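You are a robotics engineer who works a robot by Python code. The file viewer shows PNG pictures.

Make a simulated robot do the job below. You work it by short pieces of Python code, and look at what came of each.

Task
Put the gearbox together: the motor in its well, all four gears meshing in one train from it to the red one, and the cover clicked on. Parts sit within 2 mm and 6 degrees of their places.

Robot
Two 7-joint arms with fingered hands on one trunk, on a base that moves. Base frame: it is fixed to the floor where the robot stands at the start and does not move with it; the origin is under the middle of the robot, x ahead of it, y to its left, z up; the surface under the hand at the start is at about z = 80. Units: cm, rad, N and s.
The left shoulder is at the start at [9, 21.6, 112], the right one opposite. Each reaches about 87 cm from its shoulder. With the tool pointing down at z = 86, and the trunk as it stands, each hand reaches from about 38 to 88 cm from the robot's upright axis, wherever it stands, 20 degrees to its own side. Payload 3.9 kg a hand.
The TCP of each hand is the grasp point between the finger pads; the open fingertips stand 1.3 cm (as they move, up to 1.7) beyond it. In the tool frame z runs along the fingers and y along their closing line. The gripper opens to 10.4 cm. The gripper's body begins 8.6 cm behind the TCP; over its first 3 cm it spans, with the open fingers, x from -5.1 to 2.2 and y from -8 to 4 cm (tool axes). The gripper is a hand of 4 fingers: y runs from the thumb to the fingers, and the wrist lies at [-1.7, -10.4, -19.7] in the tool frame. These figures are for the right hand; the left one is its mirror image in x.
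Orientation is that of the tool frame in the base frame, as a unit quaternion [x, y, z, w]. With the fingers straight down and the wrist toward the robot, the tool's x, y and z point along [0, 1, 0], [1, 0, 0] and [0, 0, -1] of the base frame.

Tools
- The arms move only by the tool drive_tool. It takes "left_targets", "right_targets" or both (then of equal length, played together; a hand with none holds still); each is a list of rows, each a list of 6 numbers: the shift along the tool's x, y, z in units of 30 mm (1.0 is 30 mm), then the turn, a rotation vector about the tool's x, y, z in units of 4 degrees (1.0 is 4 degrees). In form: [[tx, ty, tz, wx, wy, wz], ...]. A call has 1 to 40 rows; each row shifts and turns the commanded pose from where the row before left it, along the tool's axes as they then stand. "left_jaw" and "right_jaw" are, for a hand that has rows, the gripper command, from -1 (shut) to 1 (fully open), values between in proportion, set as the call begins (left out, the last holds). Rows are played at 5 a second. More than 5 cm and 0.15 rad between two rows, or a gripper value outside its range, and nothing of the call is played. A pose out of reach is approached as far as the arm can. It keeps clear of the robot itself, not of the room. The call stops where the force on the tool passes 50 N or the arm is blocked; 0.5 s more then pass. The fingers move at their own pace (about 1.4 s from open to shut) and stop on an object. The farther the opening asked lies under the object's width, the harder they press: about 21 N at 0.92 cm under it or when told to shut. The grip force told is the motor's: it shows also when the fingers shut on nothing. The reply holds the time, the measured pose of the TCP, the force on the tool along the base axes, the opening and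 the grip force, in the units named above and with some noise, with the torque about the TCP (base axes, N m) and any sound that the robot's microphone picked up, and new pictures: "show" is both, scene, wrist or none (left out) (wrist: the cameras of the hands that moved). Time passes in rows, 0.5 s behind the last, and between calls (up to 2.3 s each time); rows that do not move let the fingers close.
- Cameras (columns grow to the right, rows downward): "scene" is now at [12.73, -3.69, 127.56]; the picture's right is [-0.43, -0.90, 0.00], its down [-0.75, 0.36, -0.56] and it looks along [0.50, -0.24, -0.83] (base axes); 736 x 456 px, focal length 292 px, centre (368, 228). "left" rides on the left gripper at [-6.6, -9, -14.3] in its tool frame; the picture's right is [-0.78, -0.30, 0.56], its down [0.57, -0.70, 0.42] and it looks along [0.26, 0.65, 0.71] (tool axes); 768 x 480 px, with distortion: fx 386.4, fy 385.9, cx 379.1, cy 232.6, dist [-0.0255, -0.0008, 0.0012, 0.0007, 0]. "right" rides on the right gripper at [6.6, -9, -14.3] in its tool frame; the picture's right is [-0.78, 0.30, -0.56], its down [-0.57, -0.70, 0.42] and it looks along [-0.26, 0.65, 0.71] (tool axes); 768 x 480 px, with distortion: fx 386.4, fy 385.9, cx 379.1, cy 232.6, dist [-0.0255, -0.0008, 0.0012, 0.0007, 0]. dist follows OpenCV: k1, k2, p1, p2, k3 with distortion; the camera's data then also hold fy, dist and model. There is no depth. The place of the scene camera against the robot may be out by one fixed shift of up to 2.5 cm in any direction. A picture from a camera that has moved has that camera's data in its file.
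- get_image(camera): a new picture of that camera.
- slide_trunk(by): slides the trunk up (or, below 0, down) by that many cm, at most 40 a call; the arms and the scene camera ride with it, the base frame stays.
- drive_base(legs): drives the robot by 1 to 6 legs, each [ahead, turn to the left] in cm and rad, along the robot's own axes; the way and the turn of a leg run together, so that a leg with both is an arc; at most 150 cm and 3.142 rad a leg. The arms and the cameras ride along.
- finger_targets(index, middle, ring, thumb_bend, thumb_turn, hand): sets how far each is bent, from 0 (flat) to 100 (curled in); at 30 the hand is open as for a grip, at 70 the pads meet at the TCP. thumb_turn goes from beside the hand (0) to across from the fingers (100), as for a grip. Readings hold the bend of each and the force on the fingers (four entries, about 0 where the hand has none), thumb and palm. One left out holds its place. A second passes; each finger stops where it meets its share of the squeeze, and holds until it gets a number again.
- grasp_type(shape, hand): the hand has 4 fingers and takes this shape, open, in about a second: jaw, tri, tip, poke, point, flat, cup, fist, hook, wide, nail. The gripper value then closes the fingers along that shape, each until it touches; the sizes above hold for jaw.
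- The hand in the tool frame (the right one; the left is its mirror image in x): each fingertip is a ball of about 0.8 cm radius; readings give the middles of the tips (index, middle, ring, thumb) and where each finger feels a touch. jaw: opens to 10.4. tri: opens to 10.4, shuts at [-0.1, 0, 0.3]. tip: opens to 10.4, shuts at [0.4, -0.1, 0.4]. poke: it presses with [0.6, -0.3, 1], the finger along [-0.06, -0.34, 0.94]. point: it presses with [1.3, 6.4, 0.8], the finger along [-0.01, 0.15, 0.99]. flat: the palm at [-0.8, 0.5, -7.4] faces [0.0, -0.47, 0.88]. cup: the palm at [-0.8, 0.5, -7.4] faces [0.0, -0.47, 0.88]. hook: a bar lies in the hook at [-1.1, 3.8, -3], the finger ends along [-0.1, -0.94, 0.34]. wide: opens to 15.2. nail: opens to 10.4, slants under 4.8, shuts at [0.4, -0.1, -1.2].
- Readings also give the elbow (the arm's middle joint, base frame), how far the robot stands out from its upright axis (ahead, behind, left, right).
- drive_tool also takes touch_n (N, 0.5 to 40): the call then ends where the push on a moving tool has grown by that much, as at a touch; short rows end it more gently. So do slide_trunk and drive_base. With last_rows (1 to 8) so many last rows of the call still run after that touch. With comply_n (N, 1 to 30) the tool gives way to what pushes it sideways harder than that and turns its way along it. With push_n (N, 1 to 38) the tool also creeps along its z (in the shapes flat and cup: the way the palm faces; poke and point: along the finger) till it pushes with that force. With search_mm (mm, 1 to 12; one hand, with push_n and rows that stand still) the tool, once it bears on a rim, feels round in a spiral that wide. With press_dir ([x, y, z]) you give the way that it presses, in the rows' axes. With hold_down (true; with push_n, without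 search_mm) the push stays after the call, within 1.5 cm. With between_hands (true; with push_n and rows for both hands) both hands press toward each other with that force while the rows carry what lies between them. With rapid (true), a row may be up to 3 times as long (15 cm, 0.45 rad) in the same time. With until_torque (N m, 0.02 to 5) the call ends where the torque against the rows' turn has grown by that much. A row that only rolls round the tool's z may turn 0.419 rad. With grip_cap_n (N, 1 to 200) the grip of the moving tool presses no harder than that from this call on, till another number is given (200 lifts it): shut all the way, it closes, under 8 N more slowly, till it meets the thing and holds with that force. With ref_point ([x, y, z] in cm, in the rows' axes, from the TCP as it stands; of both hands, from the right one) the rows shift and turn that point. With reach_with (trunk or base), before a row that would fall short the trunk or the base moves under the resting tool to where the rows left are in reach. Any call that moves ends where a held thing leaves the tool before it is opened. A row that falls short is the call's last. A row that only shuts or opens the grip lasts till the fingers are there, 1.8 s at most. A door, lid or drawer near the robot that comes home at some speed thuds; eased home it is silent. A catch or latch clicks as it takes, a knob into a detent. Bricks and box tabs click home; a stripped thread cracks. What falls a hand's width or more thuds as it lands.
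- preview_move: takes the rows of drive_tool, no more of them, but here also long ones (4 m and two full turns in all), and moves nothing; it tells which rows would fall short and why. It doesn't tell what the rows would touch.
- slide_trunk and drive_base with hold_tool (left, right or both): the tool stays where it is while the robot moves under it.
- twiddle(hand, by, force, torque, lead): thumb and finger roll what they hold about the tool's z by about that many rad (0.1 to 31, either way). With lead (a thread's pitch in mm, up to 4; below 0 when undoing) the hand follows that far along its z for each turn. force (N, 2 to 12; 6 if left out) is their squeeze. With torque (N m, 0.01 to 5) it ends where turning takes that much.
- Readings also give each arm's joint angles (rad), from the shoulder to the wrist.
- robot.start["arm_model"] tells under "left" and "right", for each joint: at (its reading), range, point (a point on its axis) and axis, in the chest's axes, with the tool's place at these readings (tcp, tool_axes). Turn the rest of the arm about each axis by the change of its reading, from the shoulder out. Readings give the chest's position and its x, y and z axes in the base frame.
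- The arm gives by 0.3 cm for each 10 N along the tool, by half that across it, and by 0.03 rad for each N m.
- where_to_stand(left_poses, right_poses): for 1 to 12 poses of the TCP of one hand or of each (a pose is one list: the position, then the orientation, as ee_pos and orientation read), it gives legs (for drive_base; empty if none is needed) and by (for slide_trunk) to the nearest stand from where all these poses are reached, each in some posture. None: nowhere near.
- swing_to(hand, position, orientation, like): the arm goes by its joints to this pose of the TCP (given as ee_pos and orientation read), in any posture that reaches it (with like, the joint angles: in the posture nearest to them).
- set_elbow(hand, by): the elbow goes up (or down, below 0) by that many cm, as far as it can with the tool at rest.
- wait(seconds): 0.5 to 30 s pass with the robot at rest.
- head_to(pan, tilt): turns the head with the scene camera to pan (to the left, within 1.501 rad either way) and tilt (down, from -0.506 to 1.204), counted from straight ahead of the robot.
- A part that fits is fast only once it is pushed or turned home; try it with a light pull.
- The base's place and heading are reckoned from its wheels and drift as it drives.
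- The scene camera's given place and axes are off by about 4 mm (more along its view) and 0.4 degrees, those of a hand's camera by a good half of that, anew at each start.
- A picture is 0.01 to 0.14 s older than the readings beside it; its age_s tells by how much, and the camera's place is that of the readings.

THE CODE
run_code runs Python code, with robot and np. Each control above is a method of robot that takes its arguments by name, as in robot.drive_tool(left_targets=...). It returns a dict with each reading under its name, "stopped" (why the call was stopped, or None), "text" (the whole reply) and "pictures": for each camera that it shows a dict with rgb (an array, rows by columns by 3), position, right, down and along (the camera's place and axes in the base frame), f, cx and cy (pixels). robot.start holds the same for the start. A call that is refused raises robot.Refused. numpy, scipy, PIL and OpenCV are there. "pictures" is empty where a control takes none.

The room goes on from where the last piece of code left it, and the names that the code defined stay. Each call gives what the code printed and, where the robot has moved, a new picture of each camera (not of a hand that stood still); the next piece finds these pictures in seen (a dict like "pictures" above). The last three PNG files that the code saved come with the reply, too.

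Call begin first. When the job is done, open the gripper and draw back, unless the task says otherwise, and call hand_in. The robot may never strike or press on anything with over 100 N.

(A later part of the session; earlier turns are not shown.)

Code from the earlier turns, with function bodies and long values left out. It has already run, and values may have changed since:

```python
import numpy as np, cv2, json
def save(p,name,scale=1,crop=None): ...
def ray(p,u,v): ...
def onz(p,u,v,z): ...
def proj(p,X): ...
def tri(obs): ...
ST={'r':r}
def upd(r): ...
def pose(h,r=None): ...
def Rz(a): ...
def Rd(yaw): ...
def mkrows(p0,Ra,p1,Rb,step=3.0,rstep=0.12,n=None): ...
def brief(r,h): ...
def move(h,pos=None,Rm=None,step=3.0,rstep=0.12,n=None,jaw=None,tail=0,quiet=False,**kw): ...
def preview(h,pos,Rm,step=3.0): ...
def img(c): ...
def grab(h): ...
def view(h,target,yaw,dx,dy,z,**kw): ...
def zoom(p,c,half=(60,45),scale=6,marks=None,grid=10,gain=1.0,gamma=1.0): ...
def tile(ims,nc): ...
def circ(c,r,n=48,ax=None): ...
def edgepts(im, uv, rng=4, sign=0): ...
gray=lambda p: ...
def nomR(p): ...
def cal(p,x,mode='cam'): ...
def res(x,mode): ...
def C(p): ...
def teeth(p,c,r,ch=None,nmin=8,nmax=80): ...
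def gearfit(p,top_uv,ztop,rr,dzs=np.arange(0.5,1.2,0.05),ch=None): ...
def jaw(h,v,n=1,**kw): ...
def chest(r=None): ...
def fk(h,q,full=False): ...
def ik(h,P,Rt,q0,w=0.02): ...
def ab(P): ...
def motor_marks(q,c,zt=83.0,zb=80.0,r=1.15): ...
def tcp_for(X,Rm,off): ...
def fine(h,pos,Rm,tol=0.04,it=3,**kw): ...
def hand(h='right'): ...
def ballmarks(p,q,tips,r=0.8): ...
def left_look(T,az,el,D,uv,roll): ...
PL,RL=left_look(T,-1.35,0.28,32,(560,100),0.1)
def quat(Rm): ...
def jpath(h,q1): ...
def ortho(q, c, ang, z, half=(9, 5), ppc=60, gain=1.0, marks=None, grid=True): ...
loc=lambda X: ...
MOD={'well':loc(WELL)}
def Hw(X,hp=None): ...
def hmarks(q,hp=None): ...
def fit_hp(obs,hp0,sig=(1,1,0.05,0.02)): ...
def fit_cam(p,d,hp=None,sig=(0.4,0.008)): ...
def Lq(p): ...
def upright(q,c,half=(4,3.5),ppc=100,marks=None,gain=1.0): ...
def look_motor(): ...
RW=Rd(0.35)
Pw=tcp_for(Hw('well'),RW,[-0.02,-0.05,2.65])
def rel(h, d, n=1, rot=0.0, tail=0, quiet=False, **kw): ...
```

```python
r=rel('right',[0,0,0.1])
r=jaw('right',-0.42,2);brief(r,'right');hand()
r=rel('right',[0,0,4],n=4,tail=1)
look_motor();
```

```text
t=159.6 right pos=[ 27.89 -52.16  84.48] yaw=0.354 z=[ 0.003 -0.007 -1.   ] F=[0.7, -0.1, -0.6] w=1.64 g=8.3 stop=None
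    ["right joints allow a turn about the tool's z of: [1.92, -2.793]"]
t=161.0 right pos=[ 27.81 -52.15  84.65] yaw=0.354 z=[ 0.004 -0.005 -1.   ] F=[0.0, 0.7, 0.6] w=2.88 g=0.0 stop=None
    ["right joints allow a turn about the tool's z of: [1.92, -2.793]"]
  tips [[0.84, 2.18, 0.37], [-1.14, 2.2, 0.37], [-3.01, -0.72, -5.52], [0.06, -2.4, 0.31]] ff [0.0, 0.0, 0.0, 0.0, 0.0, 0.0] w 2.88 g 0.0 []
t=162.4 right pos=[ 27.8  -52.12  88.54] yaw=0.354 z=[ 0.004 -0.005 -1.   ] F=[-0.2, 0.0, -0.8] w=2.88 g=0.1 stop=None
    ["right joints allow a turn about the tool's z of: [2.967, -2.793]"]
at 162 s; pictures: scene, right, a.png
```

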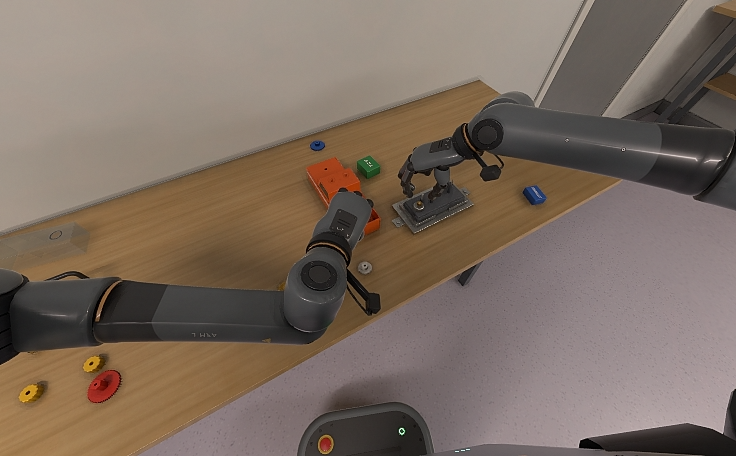

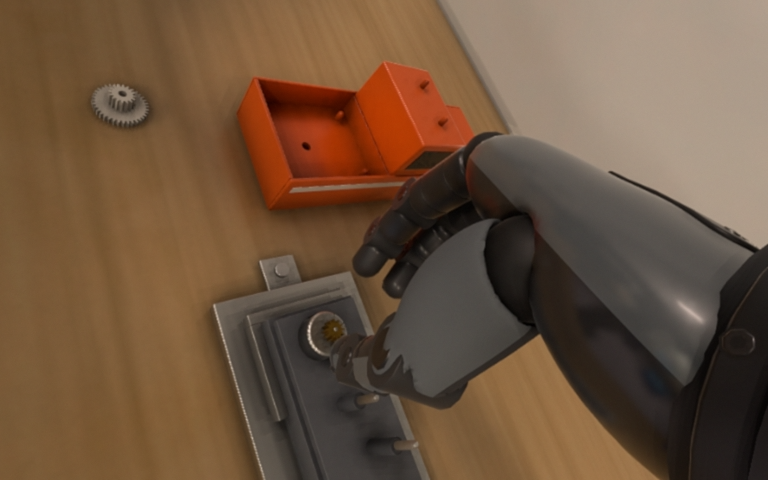

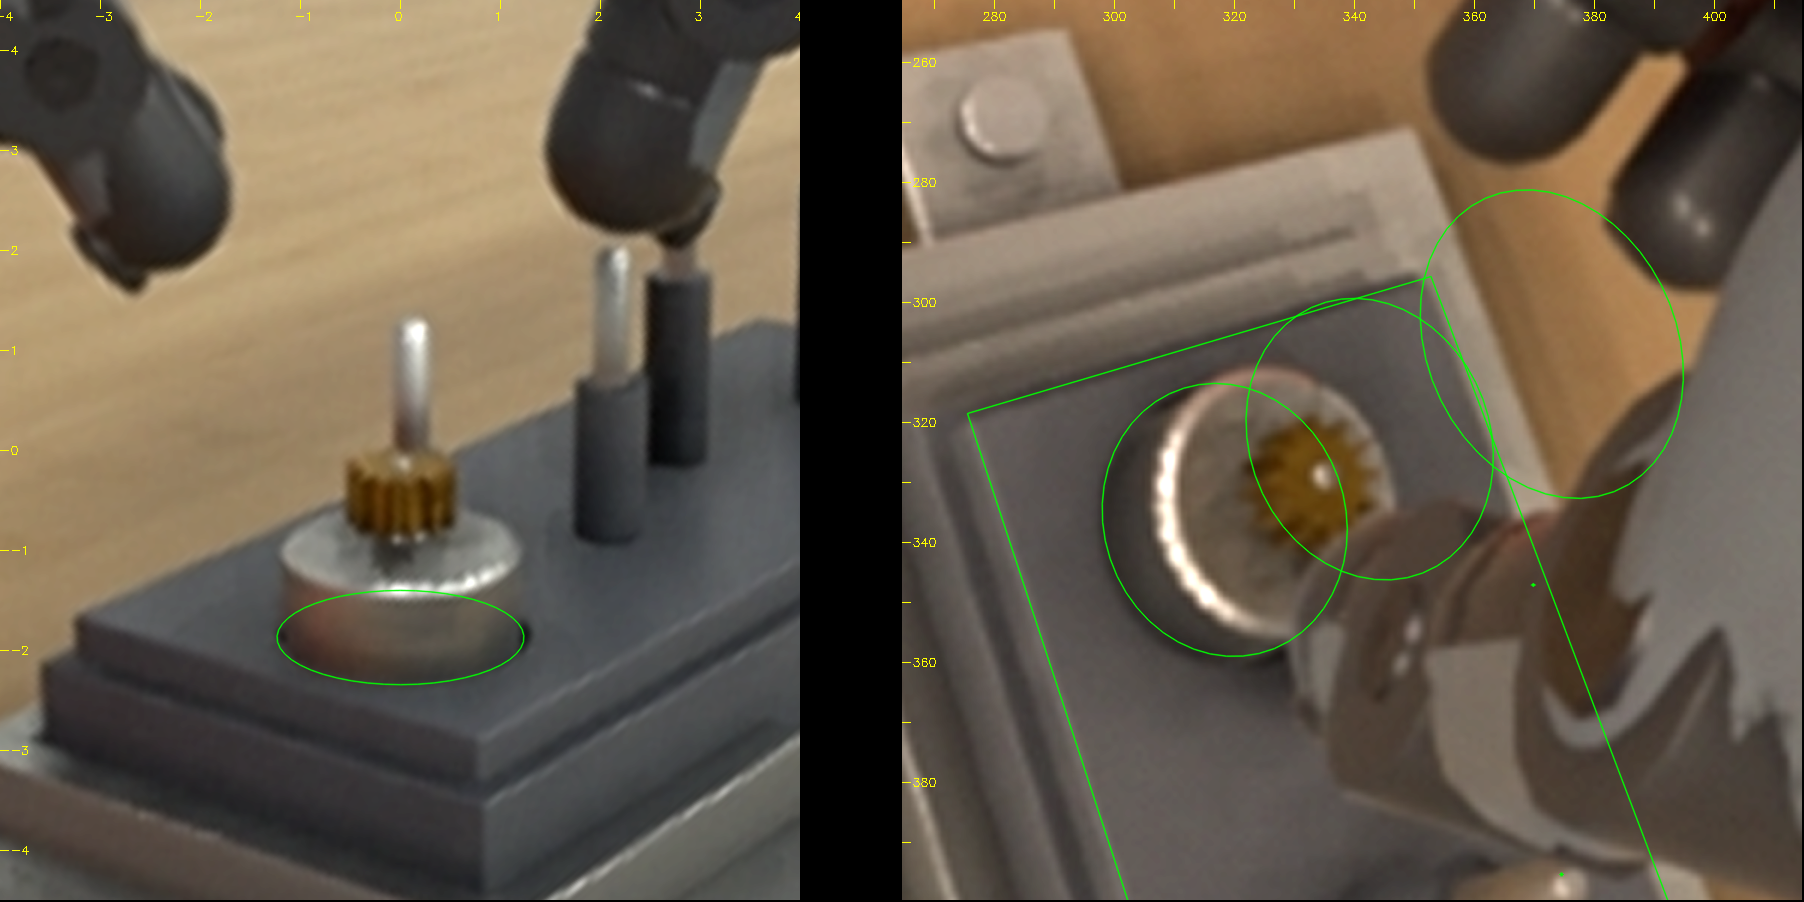

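```python
pl_before=grab('left')
r=rel('right',[0,0,3],n=2)
r=upd(robot.grasp_type(shape='poke',hand='right'));hand()
tipc=np.array(ST['r']['right_fingertips'][0])
Pp=tcp_for(Hw('well')+[0,0,1.7+0.75],RW,tipc)
r=move('right',Pp+[0,0,0.8],RW,step=1.0,touch_n=3,tail=1)
look_motor();
```

```text
t=163.1 right pos=[ 27.86 -52.21  91.56] yaw=0.354 z=[ 0.004 -0.005 -1.   ] F=[0.2, -0.2, 0.6] w=2.88 g=0.2 stop=None
    ["right joints allow a turn about the tool's z of: [2.967, -2.793]"]
  tips [[0.65, -0.6, 0.06], [-1.06, -0.31, -4.06], [-2.99, -0.78, -4.77], [1.69, 0.21, -3.33]] ff [0.0, 0.0, 0.0, 0.0, 0.1, 0.0] w 0.0 g 0.0 []
t=167.2 right pos=[ 28.51 -52.66  86.58] yaw=0.353 z=[-0.007 -0.003 -1.   ] F=[-0.5, 0.0, -0.6] w=0.0 g=0.0 stop=None
    ["right joints allow a turn about the tool's z of: [2.967, -2.793]"]
at 167 s; pictures: scene, right, a.png
```

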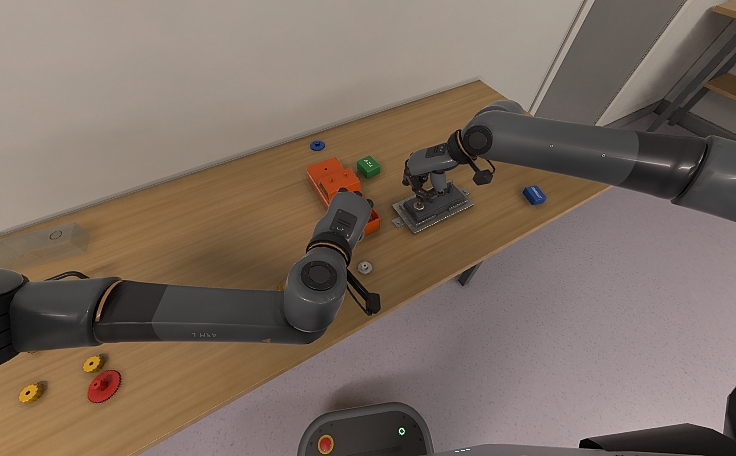

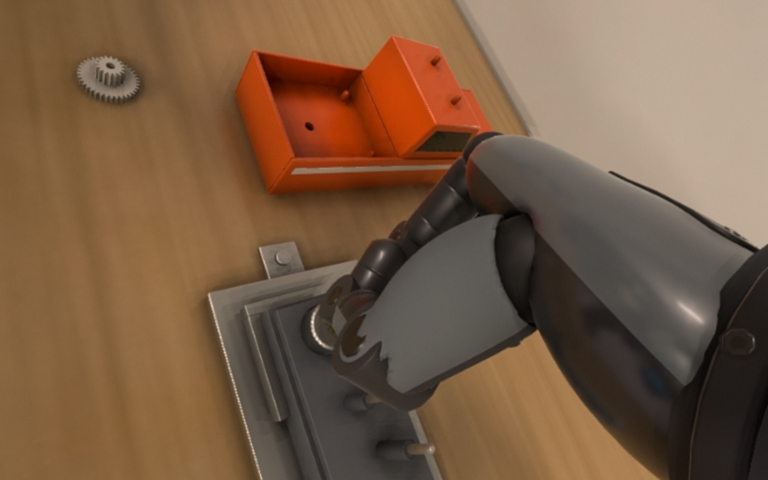

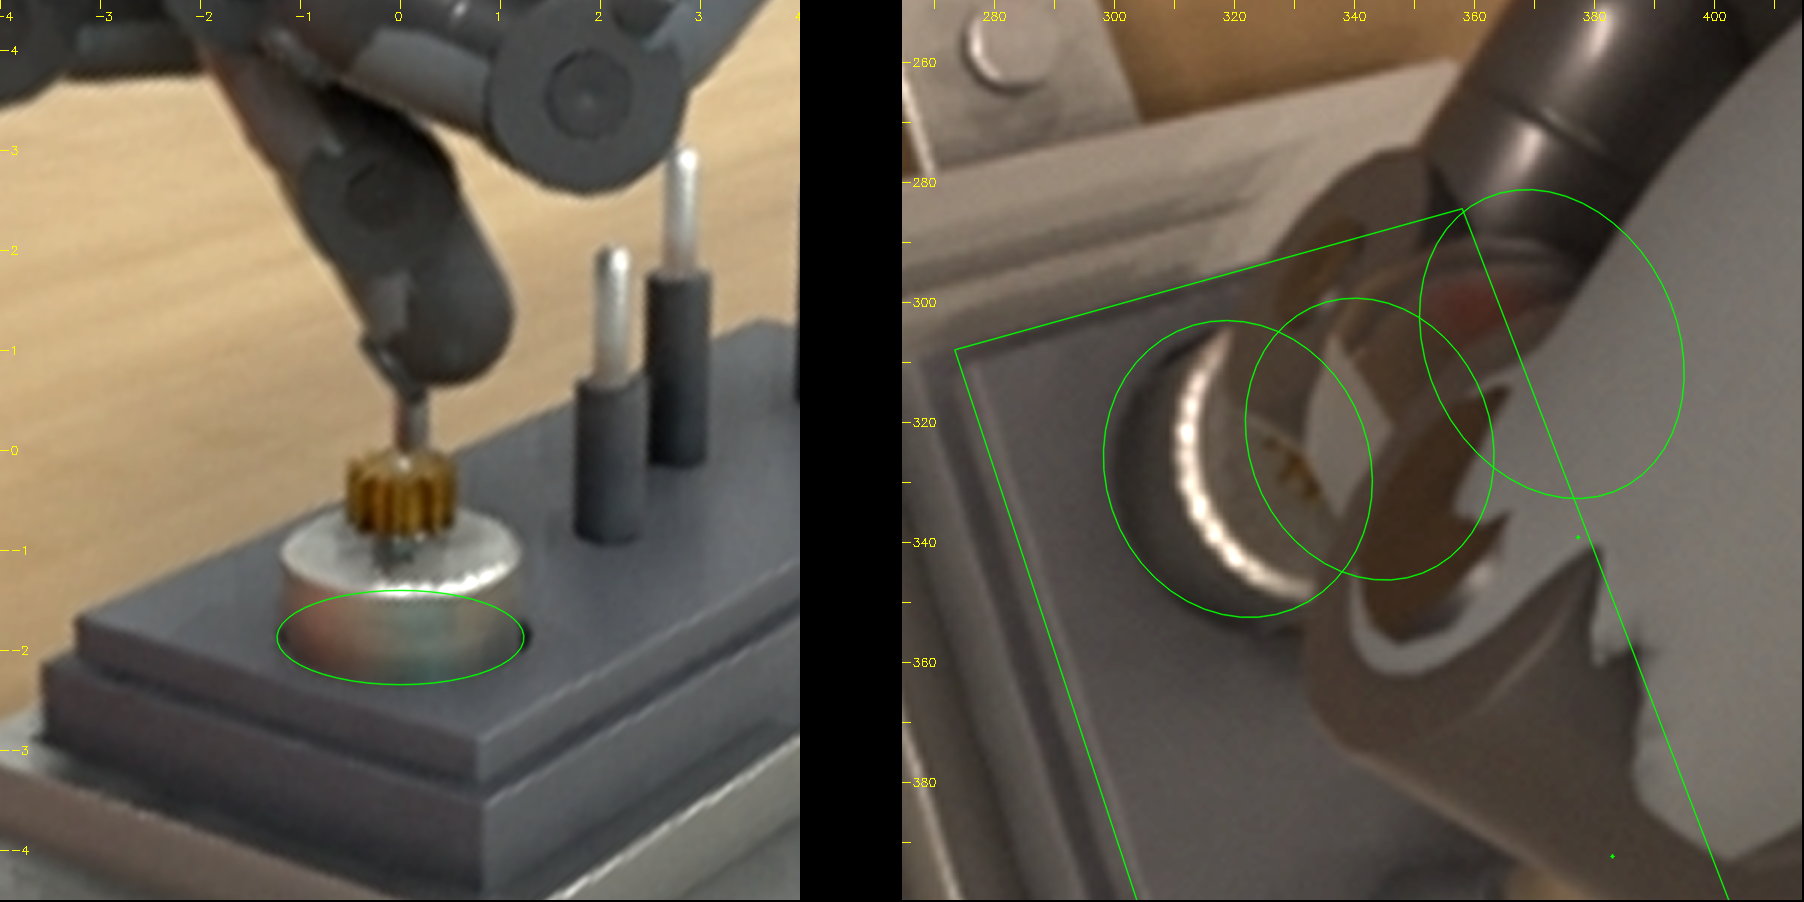

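```python
r=rel('right',RW[:,1]*0.25)
r=rel('right',[0,0,-1.6],n=12,touch_n=12,tail=2);hand()
pl1=grab('left')
r=rel('right',[0,0,4],n=4,tail=1)
pl2=grab('left')
save(tile([upright(Lq(p),Hw('well')+[0,0,1.5],(3,3),100,[Hw(circ(MOD['well'],1.26))],1.3) for p in(pl_before,pl1,pl2)],3),'a.png')
```

```text
t=167.8 right pos=[ 28.73 -52.51  86.59] yaw=0.353 z=[-0.007 -0.003 -1.   ] F=[-0.5, -0.5, 0.2] w=0.0 g=0.1 stop=None
    ["right joints allow a turn about the tool's z of: [2.967, -2.793]"]
t=170.8 right pos=[ 28.85 -52.55  85.83] yaw=0.353 z=[-0.008 -0.001 -1.   ] F=[-1.5, 0.6, 4.4] w=0.0 g=0.0 stop=stopped in row 13 (right hand): the force on the tool changed by as much as was asked; the commanded pose now lies on the row's line, as far along as the tool got
    ["right joints allow a turn about the tool's z of: [2.094, -2.793]", "stopped in row 13 (right hand): the force on the tool changed by as much as was asked; the commanded pose now lies on the row's line, as far along as the tool got"]
  tips [[0.64, -0.45, 0.12], [-1.04, -0.29, -4.54], [-3.01, -0.73, -5.37], [1.76, -0.08, -3.43]] ff [3.9, 0.1, 0.0, 0.1, 0.1, 0.1] w 0.0 g 0.0 [('right_touch', [[0.65, -0.58, 0.79], None, None, None])]
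t=172.3 right pos=[ 28.86 -52.55  89.6 ] yaw=0.353 z=[-0.007 -0.003 -1.   ] F=[-0.5, 0.3, 0.9] w=0.0 g=0.1 stop=None
    ["right joints allow a turn about the tool's z of: [2.967, -2.793]"]
at 172 s; pictures: scene, right, a.png
```

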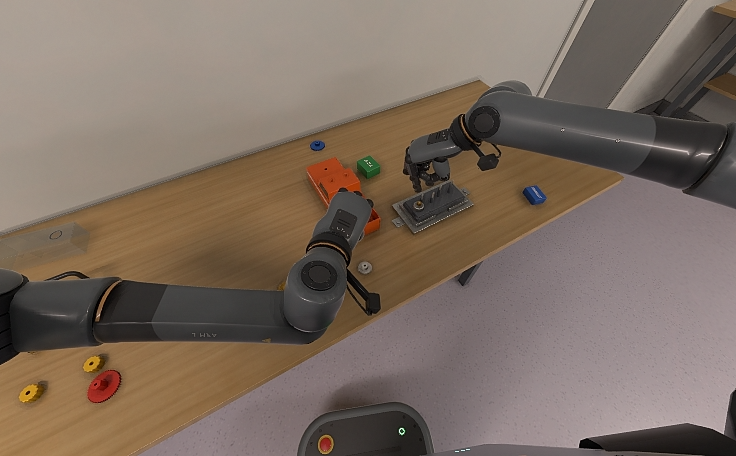

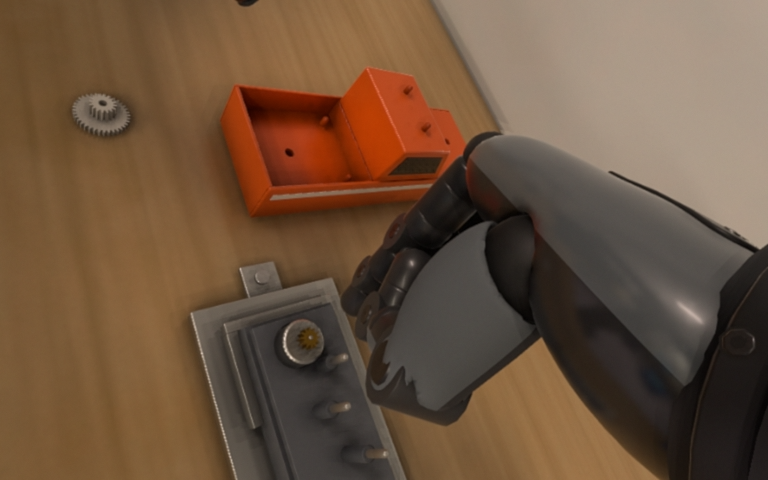

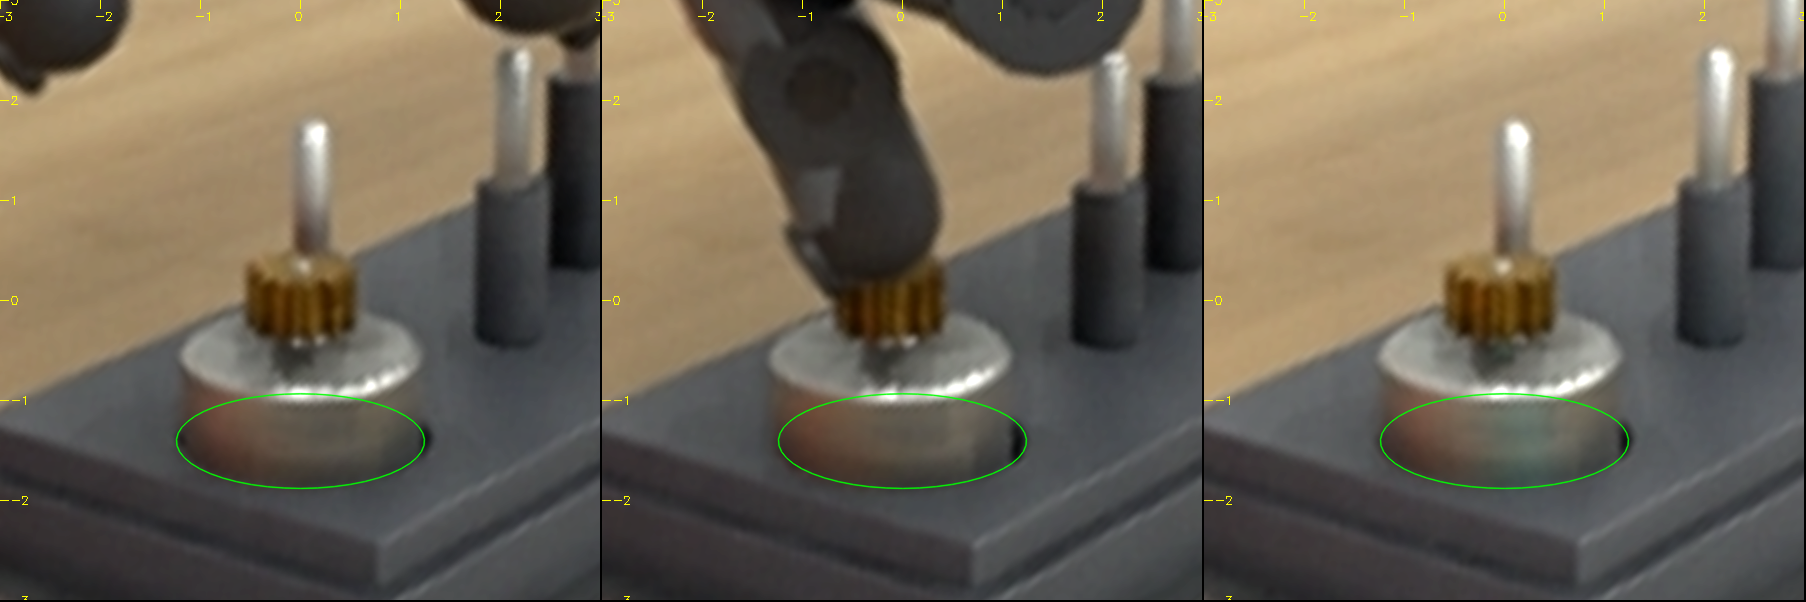

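```python
r=move('right',Hw('well')+[0,0,7.5],Rd(0.22))
ims=[]
for sh in('tip','nail'):
    r=upd(robot.grasp_type(shape=sh,hand='right'))
    r=jaw('right',-0.72,2);hand()
    pl=grab('left');t,Rm=pose('right');ft=np.array(r['right_fingertips'])
    ims.append(upright(Lq(pl),t,(4.5,3.5),100,[t+Rm@ft[0],t+Rm@ft[3],(t,(255,0,0))],1.5))
save(tile(ims,2),'a.png')
```

```text
t=173.1 right pos=[ 27.64 -52.19  90.67] yaw=0.218 z=[ 0.002 -0.004 -1.   ] F=[-0.3, 0.7, -0.5] w=0.0 g=0.2 stop=None
    ["right joints allow a turn about the tool's z of: [2.793, -2.967]"]
  tips [[0.81, 1.45, 0.41], [-1.04, -0.29, -4.54], [-3.01, -0.73, -5.37], [0.05, -1.59, 0.3]] ff [0.0, 0.0, 0.0, 0.0, 0.0, 0.1] w 1.5 g 0.1 []
  tips [[0.82, 1.39, -1.16], [-1.04, -0.29, -4.54], [-2.99, -0.64, -5.49], [0.12, -1.7, -1.3]] ff [0.1, 0.0, 0.1, 0.0, 0.1, 0.0] w 1.62 g 0.1 []
at 180 s; pictures: scene, right, a.png
```

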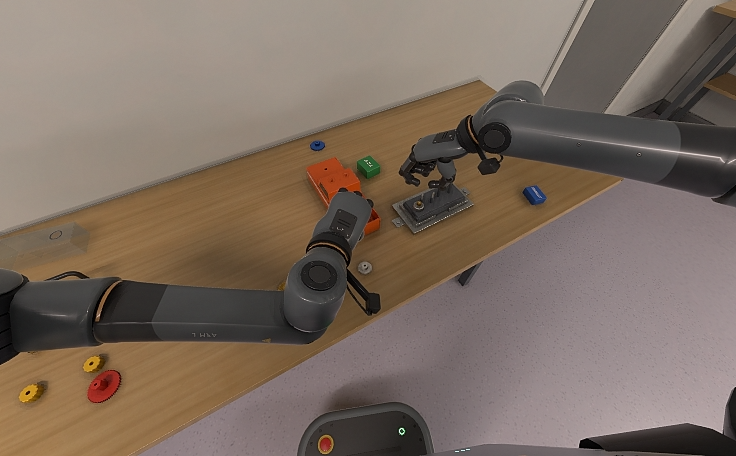

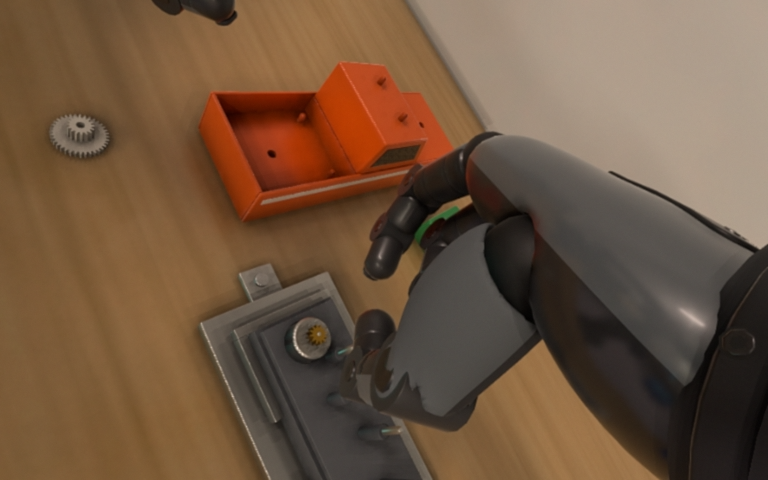

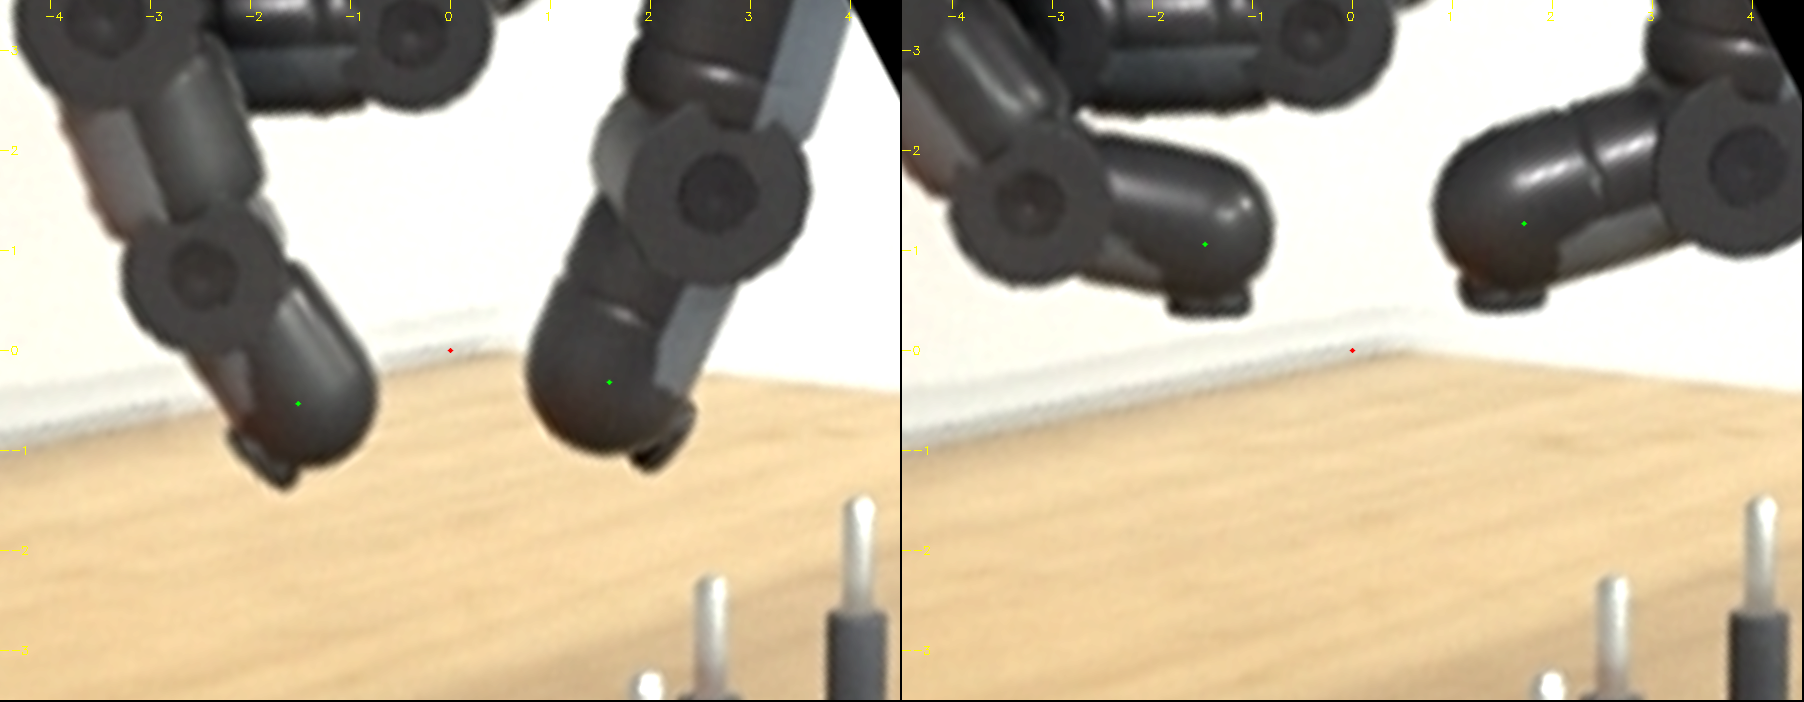

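```python
r=upd(robot.grasp_type(shape='tip',hand='right'))
r=jaw('right',-0.55,1)
ref=grab('right');q0=C(ref)
def shift_px(a,b,c,half=30):
    x,y=int(c[0]),int(c[1])
    A=gray(a)[y-half:y+half,x-half:x+half].astype(np.float32);B=gray(b)[y-half:y+half,x-half:x+half].astype(np.float32)
    W=np.eye(2,3,dtype=np.float32)
    cc,W=cv2.findTransformECC(A,B,W,cv2.MOTION_TRANSLATION,(3,100,1e-6),None,3)
    return W[:,2]
Xf=Hw([-7.5,-2.5,-1.2]);cf=proj(q0,Xf)
tot=np.zeros(3)
for d in [(0.05,0,0)]*4+[(-0.05,0,0)]*4+[(0,0.05,0)]*3+[(0,-0.05,0)]*3:
    r=rel('right',d,quiet=True,tail=2);tot+=d
    p=grab('right');sh=shift_px(ref,p,cf)
    true=Xf-onz(q0,*(cf+sh),Xf[2])
    print('cmd',tot[:2],'seen',true[:2],'meas',p['tool'][0]-ref['tool'][0],'cam',p['position']-ref['position'])
```

```text
cmd [0.05 0.  ] seen [0.076 0.052] meas [0.21 0.   0.15] cam [ 0.08 -0.04 -0.08]
cmd [0.1 0. ] seen [0.079 0.048] meas [0.21 0.   0.16] cam [ 0.07 -0.04 -0.08]
cmd [0.15 0.  ] seen [ 0.14  -0.058] meas [ 0.2  -0.08  0.04] cam [ 0.16 -0.04 -0.1 ]
cmd [0.2 0. ] seen [ 0.264 -0.007] meas [0.13 0.05 0.08] cam [0.31 0.05 0.06]
cmd [0.15 0.  ] seen [ 0.257 -0.008] meas [0.12 0.05 0.08] cam [0.31 0.05 0.06]
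cmd [0.1 0. ] seen [ 0.116 -0.007] meas [ 0.13 -0.07  0.1 ] cam [ 0.1  -0.05  0.06]
cmd [0.05 0.  ] seen [-0.031  0.005] meas [-0.06 -0.09  0.13] cam [0.06 0.03 0.05]
cmd [0. 0.] seen [ 0.014 -0.011] meas [-0.01  0.09  0.14] cam [-0.15 -0.01  0.03]
cmd [0.   0.05] seen [0.021 0.108] meas [0.02 0.1  0.2 ] cam [-0.08  0.13 -0.02]
cmd [0.  0.1] seen [0.027 0.108] meas [0.02 0.1  0.2 ] cam [-0.08  0.12 -0.02]
cmd [0.   0.15] seen [0.026 0.108] meas [0.02 0.1  0.2 ] cam [-0.08  0.12 -0.02]
cmd [0.  0.1] seen [0.027 0.105] meas [0.02 0.1  0.2 ] cam [-0.08  0.12 -0.02]
cmd [0.   0.05] seen [0.025 0.105] meas [0.02 0.1  0.2 ] cam [-0.08  0.12 -0.02]
cmd [0. 0.] seen [0.086 0.03 ] meas [0.03 0.02 0.2 ] cam [-0.03 -0.01  0.02]
at 194 s; pictures: scene, right
```

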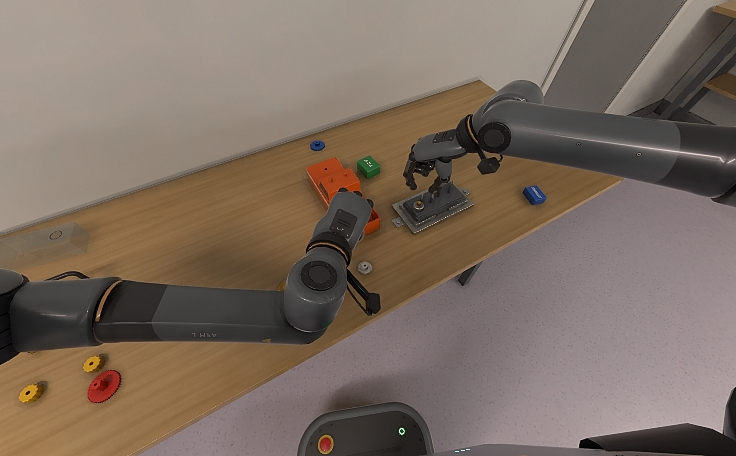

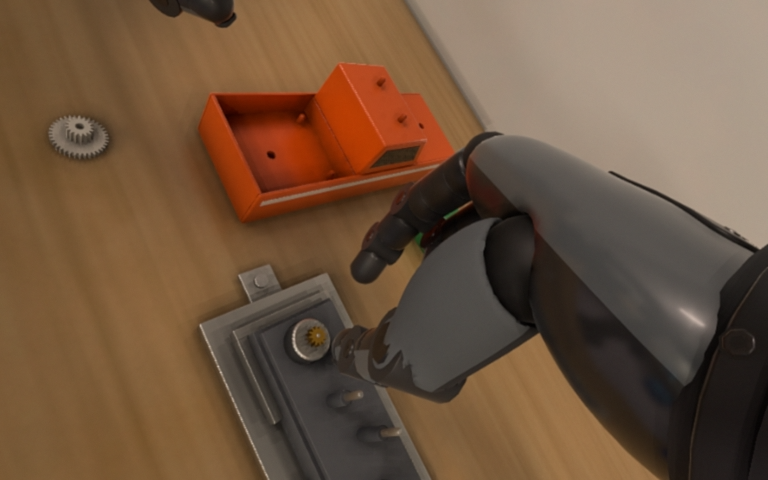

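```python
LPARK=np.array([61,-20,100.])
def left_out():
    r=move('left',PL+[0,0,7],RL,step=2.5,quiet=True)
    r=move('left',LPARK,RL,step=3);print(r['left_joint angles'],r['left_elbow'])
def left_in():
    r=move('left',PL+[0,0,7],RL,step=3,quiet=True)
    r=move('left',PL,RL,step=2,touch_n=5,tail=2);print(r['left_joint angles'],r['left_elbow'])
Wt2=onz(C(p),79.5,126,81.2);print(Wt2)
r=rel('right',[0,0,5],n=2)
left_out()
RG=Rd(-0.2)
PIN=np.array([0.42,0.0,0.35])
Pg=tcp_for([Wt2[0],Wt2[1],81.0],RG,PIN)
r=move('right',Pg+[0,0,13],RG)
r=move('right',Pg+[0,0,3],RG,step=2,touch_n=4,tail=2);hand()
p=grab('right')
save(zoom(p,(340,320),(70,70),6,[proj(C(p),Wt2)]),'a.png')
```

```text
[ 28.7   -33.439  81.2  ]
t=194.5 right pos=[ 27.55 -52.11  95.86] yaw=0.218 z=[ 0.002 -0.007 -1.   ] F=[-0.1, 0.2, -0.2] w=2.38 g=0.1 stop=None
    ["right joints allow a turn about the tool's z of: [2.793, -2.967]"]
t=198.6 left pos=[ 60.95 -20.1   99.88] yaw=-1.440 z=[ 0.502 -0.432 -0.749] F=[-1.0, -0.3, 0.0] w=0.0 g=0.0 stop=None
    ["left joints allow a turn about the tool's z of: [0.0, -2.269]"]
[0.644, 1.792, -1.119, 2.07, -0.962, -0.321, 2.203] [43.72, 28.09, 123.71]
t=200.6 right pos=[ 28.52 -33.73  94.41] yaw=-0.195 z=[ 0.002  0.001 -1.   ] F=[0.3, -0.5, -0.7] w=2.38 g=0.1 stop=None
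    ["right joints allow a turn about the tool's z of: [1.745, -4.014]"]
t=205.1 right pos=[ 28.88 -33.94  84.33] yaw=-0.203 z=[-0.001  0.002 -1.   ] F=[-0.7, 0.7, 0.7] w=2.38 g=0.0 stop=None
    ["right joints allow a turn about the tool's z of: [1.745, -4.014]"]
  tips [[0.85, 1.92, 0.46], [-1.04, -0.29, -4.54], [-3.04, -0.72, -5.47], [0.0, -2.09, 0.25]] ff [0.0, 0.0, 0.0, 0.0, 0.0, 0.1] w 2.38 g 0.0 []
at 205 s; pictures: scene, right, left, a.png
```

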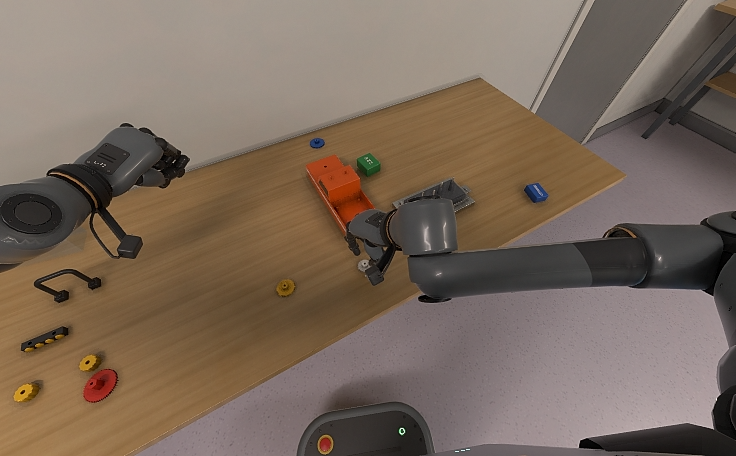

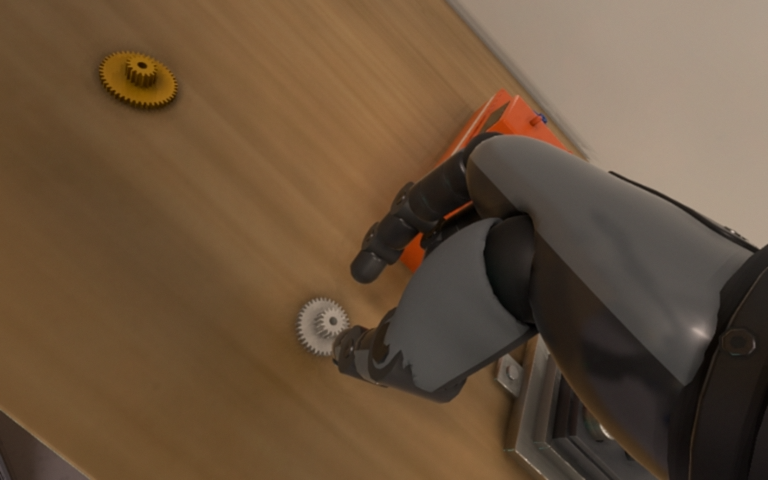

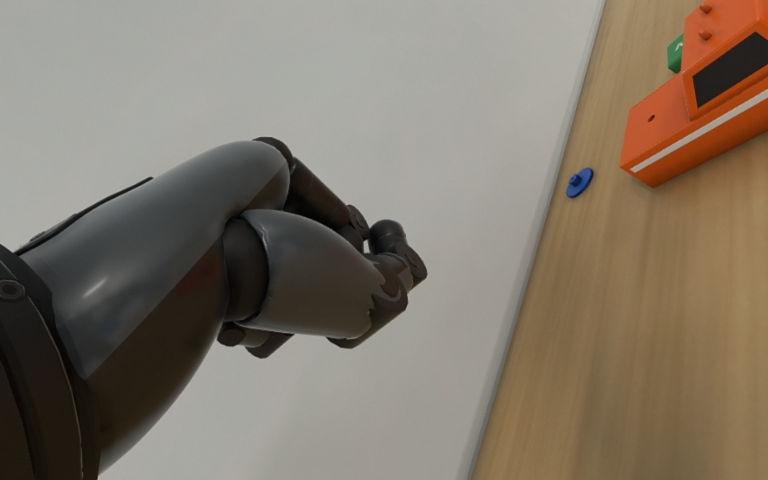

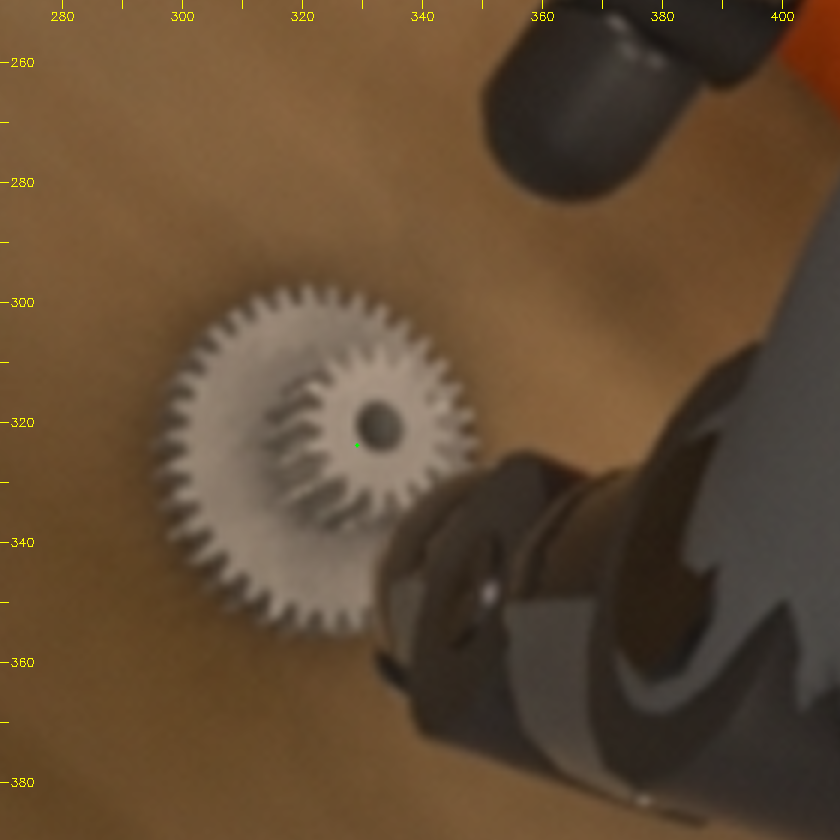

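```python
def darkspot(p,uv,rad=7,ch=None):
    g=gray(p) if ch is None else p['rgb'].astype(float)@np.array(ch)
    c=np.array(uv,float)
    for i in range(4):
        yy,xx=np.mgrid[int(c[1])-12:int(c[1])+13,int(c[0])-12:int(c[0])+13]
        m=(xx-c[0])**2+(yy-c[1])**2<=rad**2; v=g[yy,xx]
        hi=np.percentile(v[m],80);lo=np.percentile(v[m],15)
        w=np.clip((hi-v)/(hi-lo)*2.5-0.5,0,1)*m
        c=np.array([(w*xx).sum(),(w*yy).sum()])/w.sum()
    return c
def intool(p,X): t,Rm=p['tool']; return Rm.T@(np.array(X)-t)
def fromtool(p,x): t,Rm=p['tool']; return t+np.array(x)@Rm.T
b=darkspot(p,(333,321));X=onz(C(p),*b,81.2);print(b,X,intool(p,X))
e=intool(p,X)-PIN
r=rel('right',RG[:,0]*e[0]+RG[:,1]*e[1]+[0,0,-1.5],n=3,touch_n=3)
r=rel('right',[0,0,-2.2],n=16,touch_n=2.0,tail=1);hand()
p=grab('right')
save(zoom(p,(360,305),(60,60),7,[proj(C(p),X),(proj(C(p),fromtool(p,[0.42,0,p['tool'][0][2]-81.2])),(255,0,0))]),'a.png')
```

```text
[332.706 320.771] [ 28.921 -33.603  81.2  ] [ 0.334 -0.022  3.13 ]
t=206.1 right pos=[ 28.97 -34.07  82.81] yaw=-0.204 z=[-0.001  0.002 -1.   ] F=[-0.3, 0.1, -0.9] w=2.38 g=0.1 stop=None
    ["right joints allow a turn about the tool's z of: [1.222, -4.014]"]
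t=209.2 right pos=[ 28.8  -33.91  81.32] yaw=-0.203 z=[-0.001  0.002 -1.   ] F=[0.0, 0.6, 0.6] w=2.4 g=0.1 stop=stopped in row 13 (right hand): the force on the tool changed by as much as was asked; the commanded pose now lies on the row's line, as far along as the tool got
    ["right joints allow a turn about the tool's z of: [1.222, -4.014]", "stopped in row 13 (right hand): the force on the tool changed by as much as was asked; the commanded pose now lies on the row's line, as far along as the tool got"]
  tips [[0.85, 1.92, 0.46], [-1.04, -0.29, -4.54], [-3.04, -0.72, -5.47], [0.0, -2.09, 0.25]] ff [0.0, 0.1, 0.0, 0.0, 0.4, 0.0] w 2.4 g 0.1 [('right_touch', [None, None, None, [0.4, -2.43, 1.26]])]
at 209 s; pictures: scene, right, a.png
```

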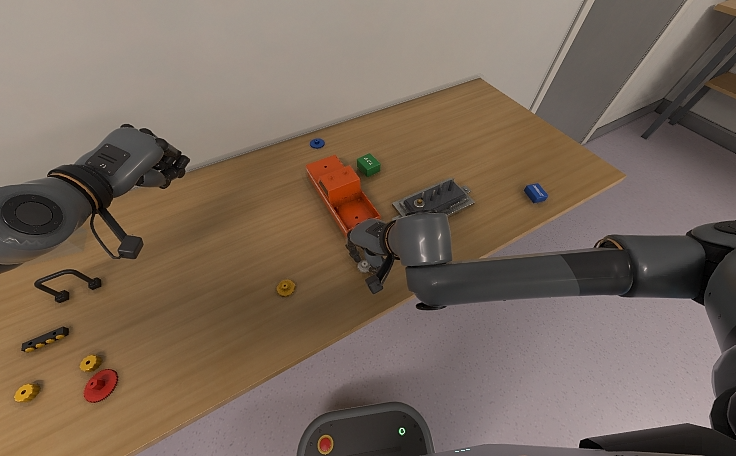

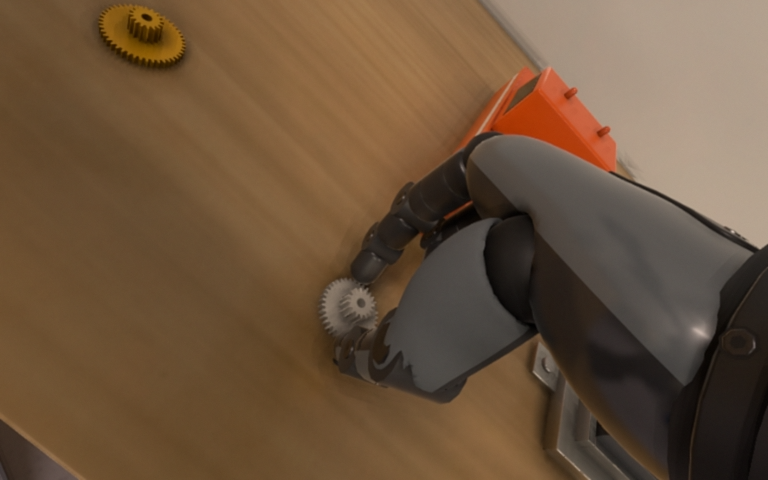

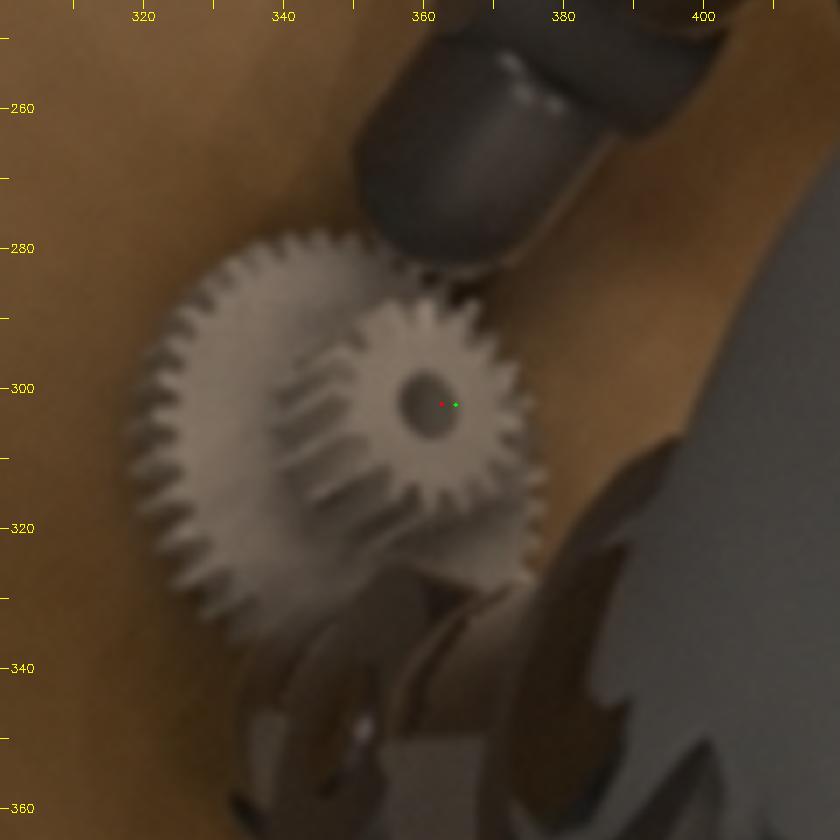

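```python
def tool_at(p,uv,z):
    o,d=ray(C(p),*uv);t,Rm=p['tool'];o=Rm.T@(o-t);d=Rm.T@d;return o+d*(z-o[2])/d[2]
print(tool_at(p,(360.7,302.3),0.06))
r=rel('right',RG[:,0]*0.1+[0,0,0.1],tail=1)
r=jaw('right',-1,3,grip_cap_n=5);brief(r,'right');hand()
p1=grab('right')
r=rel('right',[0,0,3.2],n=5,tail=2);hand()
p2=grab('right')
save(tile([zoom(p_,(360,305),(60,60),7,gain=1.4) for p_ in(p1,p2)],2),'a.png')
```

```text
[ 0.53  -0.098  0.06 ]
t=209.7 right pos=[ 28.84 -33.85  81.47] yaw=-0.204 z=[-0.001  0.002 -1.   ] F=[-0.5, 0.5, -0.5] w=2.4 g=0.2 stop=None
    ["right joints allow a turn about the tool's z of: [1.222, -4.014]"]
t=211.0 right pos=[ 28.85 -33.97  81.57] yaw=-0.203 z=[ 0.002  0.001 -1.   ] F=[-0.7, 0.8, 2.7] w=0.91 g=4.8 stop=None
    ["right joints allow a turn about the tool's z of: [1.222, -4.014]"]
  tips [[0.79, 1.27, 0.41], [-1.04, -0.27, -4.87], [-3.0, -0.79, -5.63], [-0.12, -1.22, 0.3]] ff [6.1, 0.0, 0.0, 0.0, 6.5, 0.1] w 0.91 g 4.8 [('right_touch', [[0.7, 1.3, 1.22], None, None, [0.07, -0.7, 0.47]])]
t=212.6 right pos=[ 28.77 -34.    84.67] yaw=-0.203 z=[-0.001  0.002 -1.   ] F=[-0.4, -0.3, 0.3] w=0.68 g=5.3 stop=None
    ["right joints allow a turn about the tool's z of: [1.745, -4.014]"]
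  tips [[0.78, 1.11, 0.42], [-1.12, -0.32, -5.6], [-2.94, -0.62, -6.2], [-0.12, -1.22, 0.3]] ff [5.3, 0.0, 0.0, 0.0, 6.0, 0.1] w 0.68 g 5.3 [('right_touch', [[0.68, 0.71, 0.58], None, None, [0.17, -0.73, 0.4]])]
at 213 s; pictures: scene, right, a.png
```

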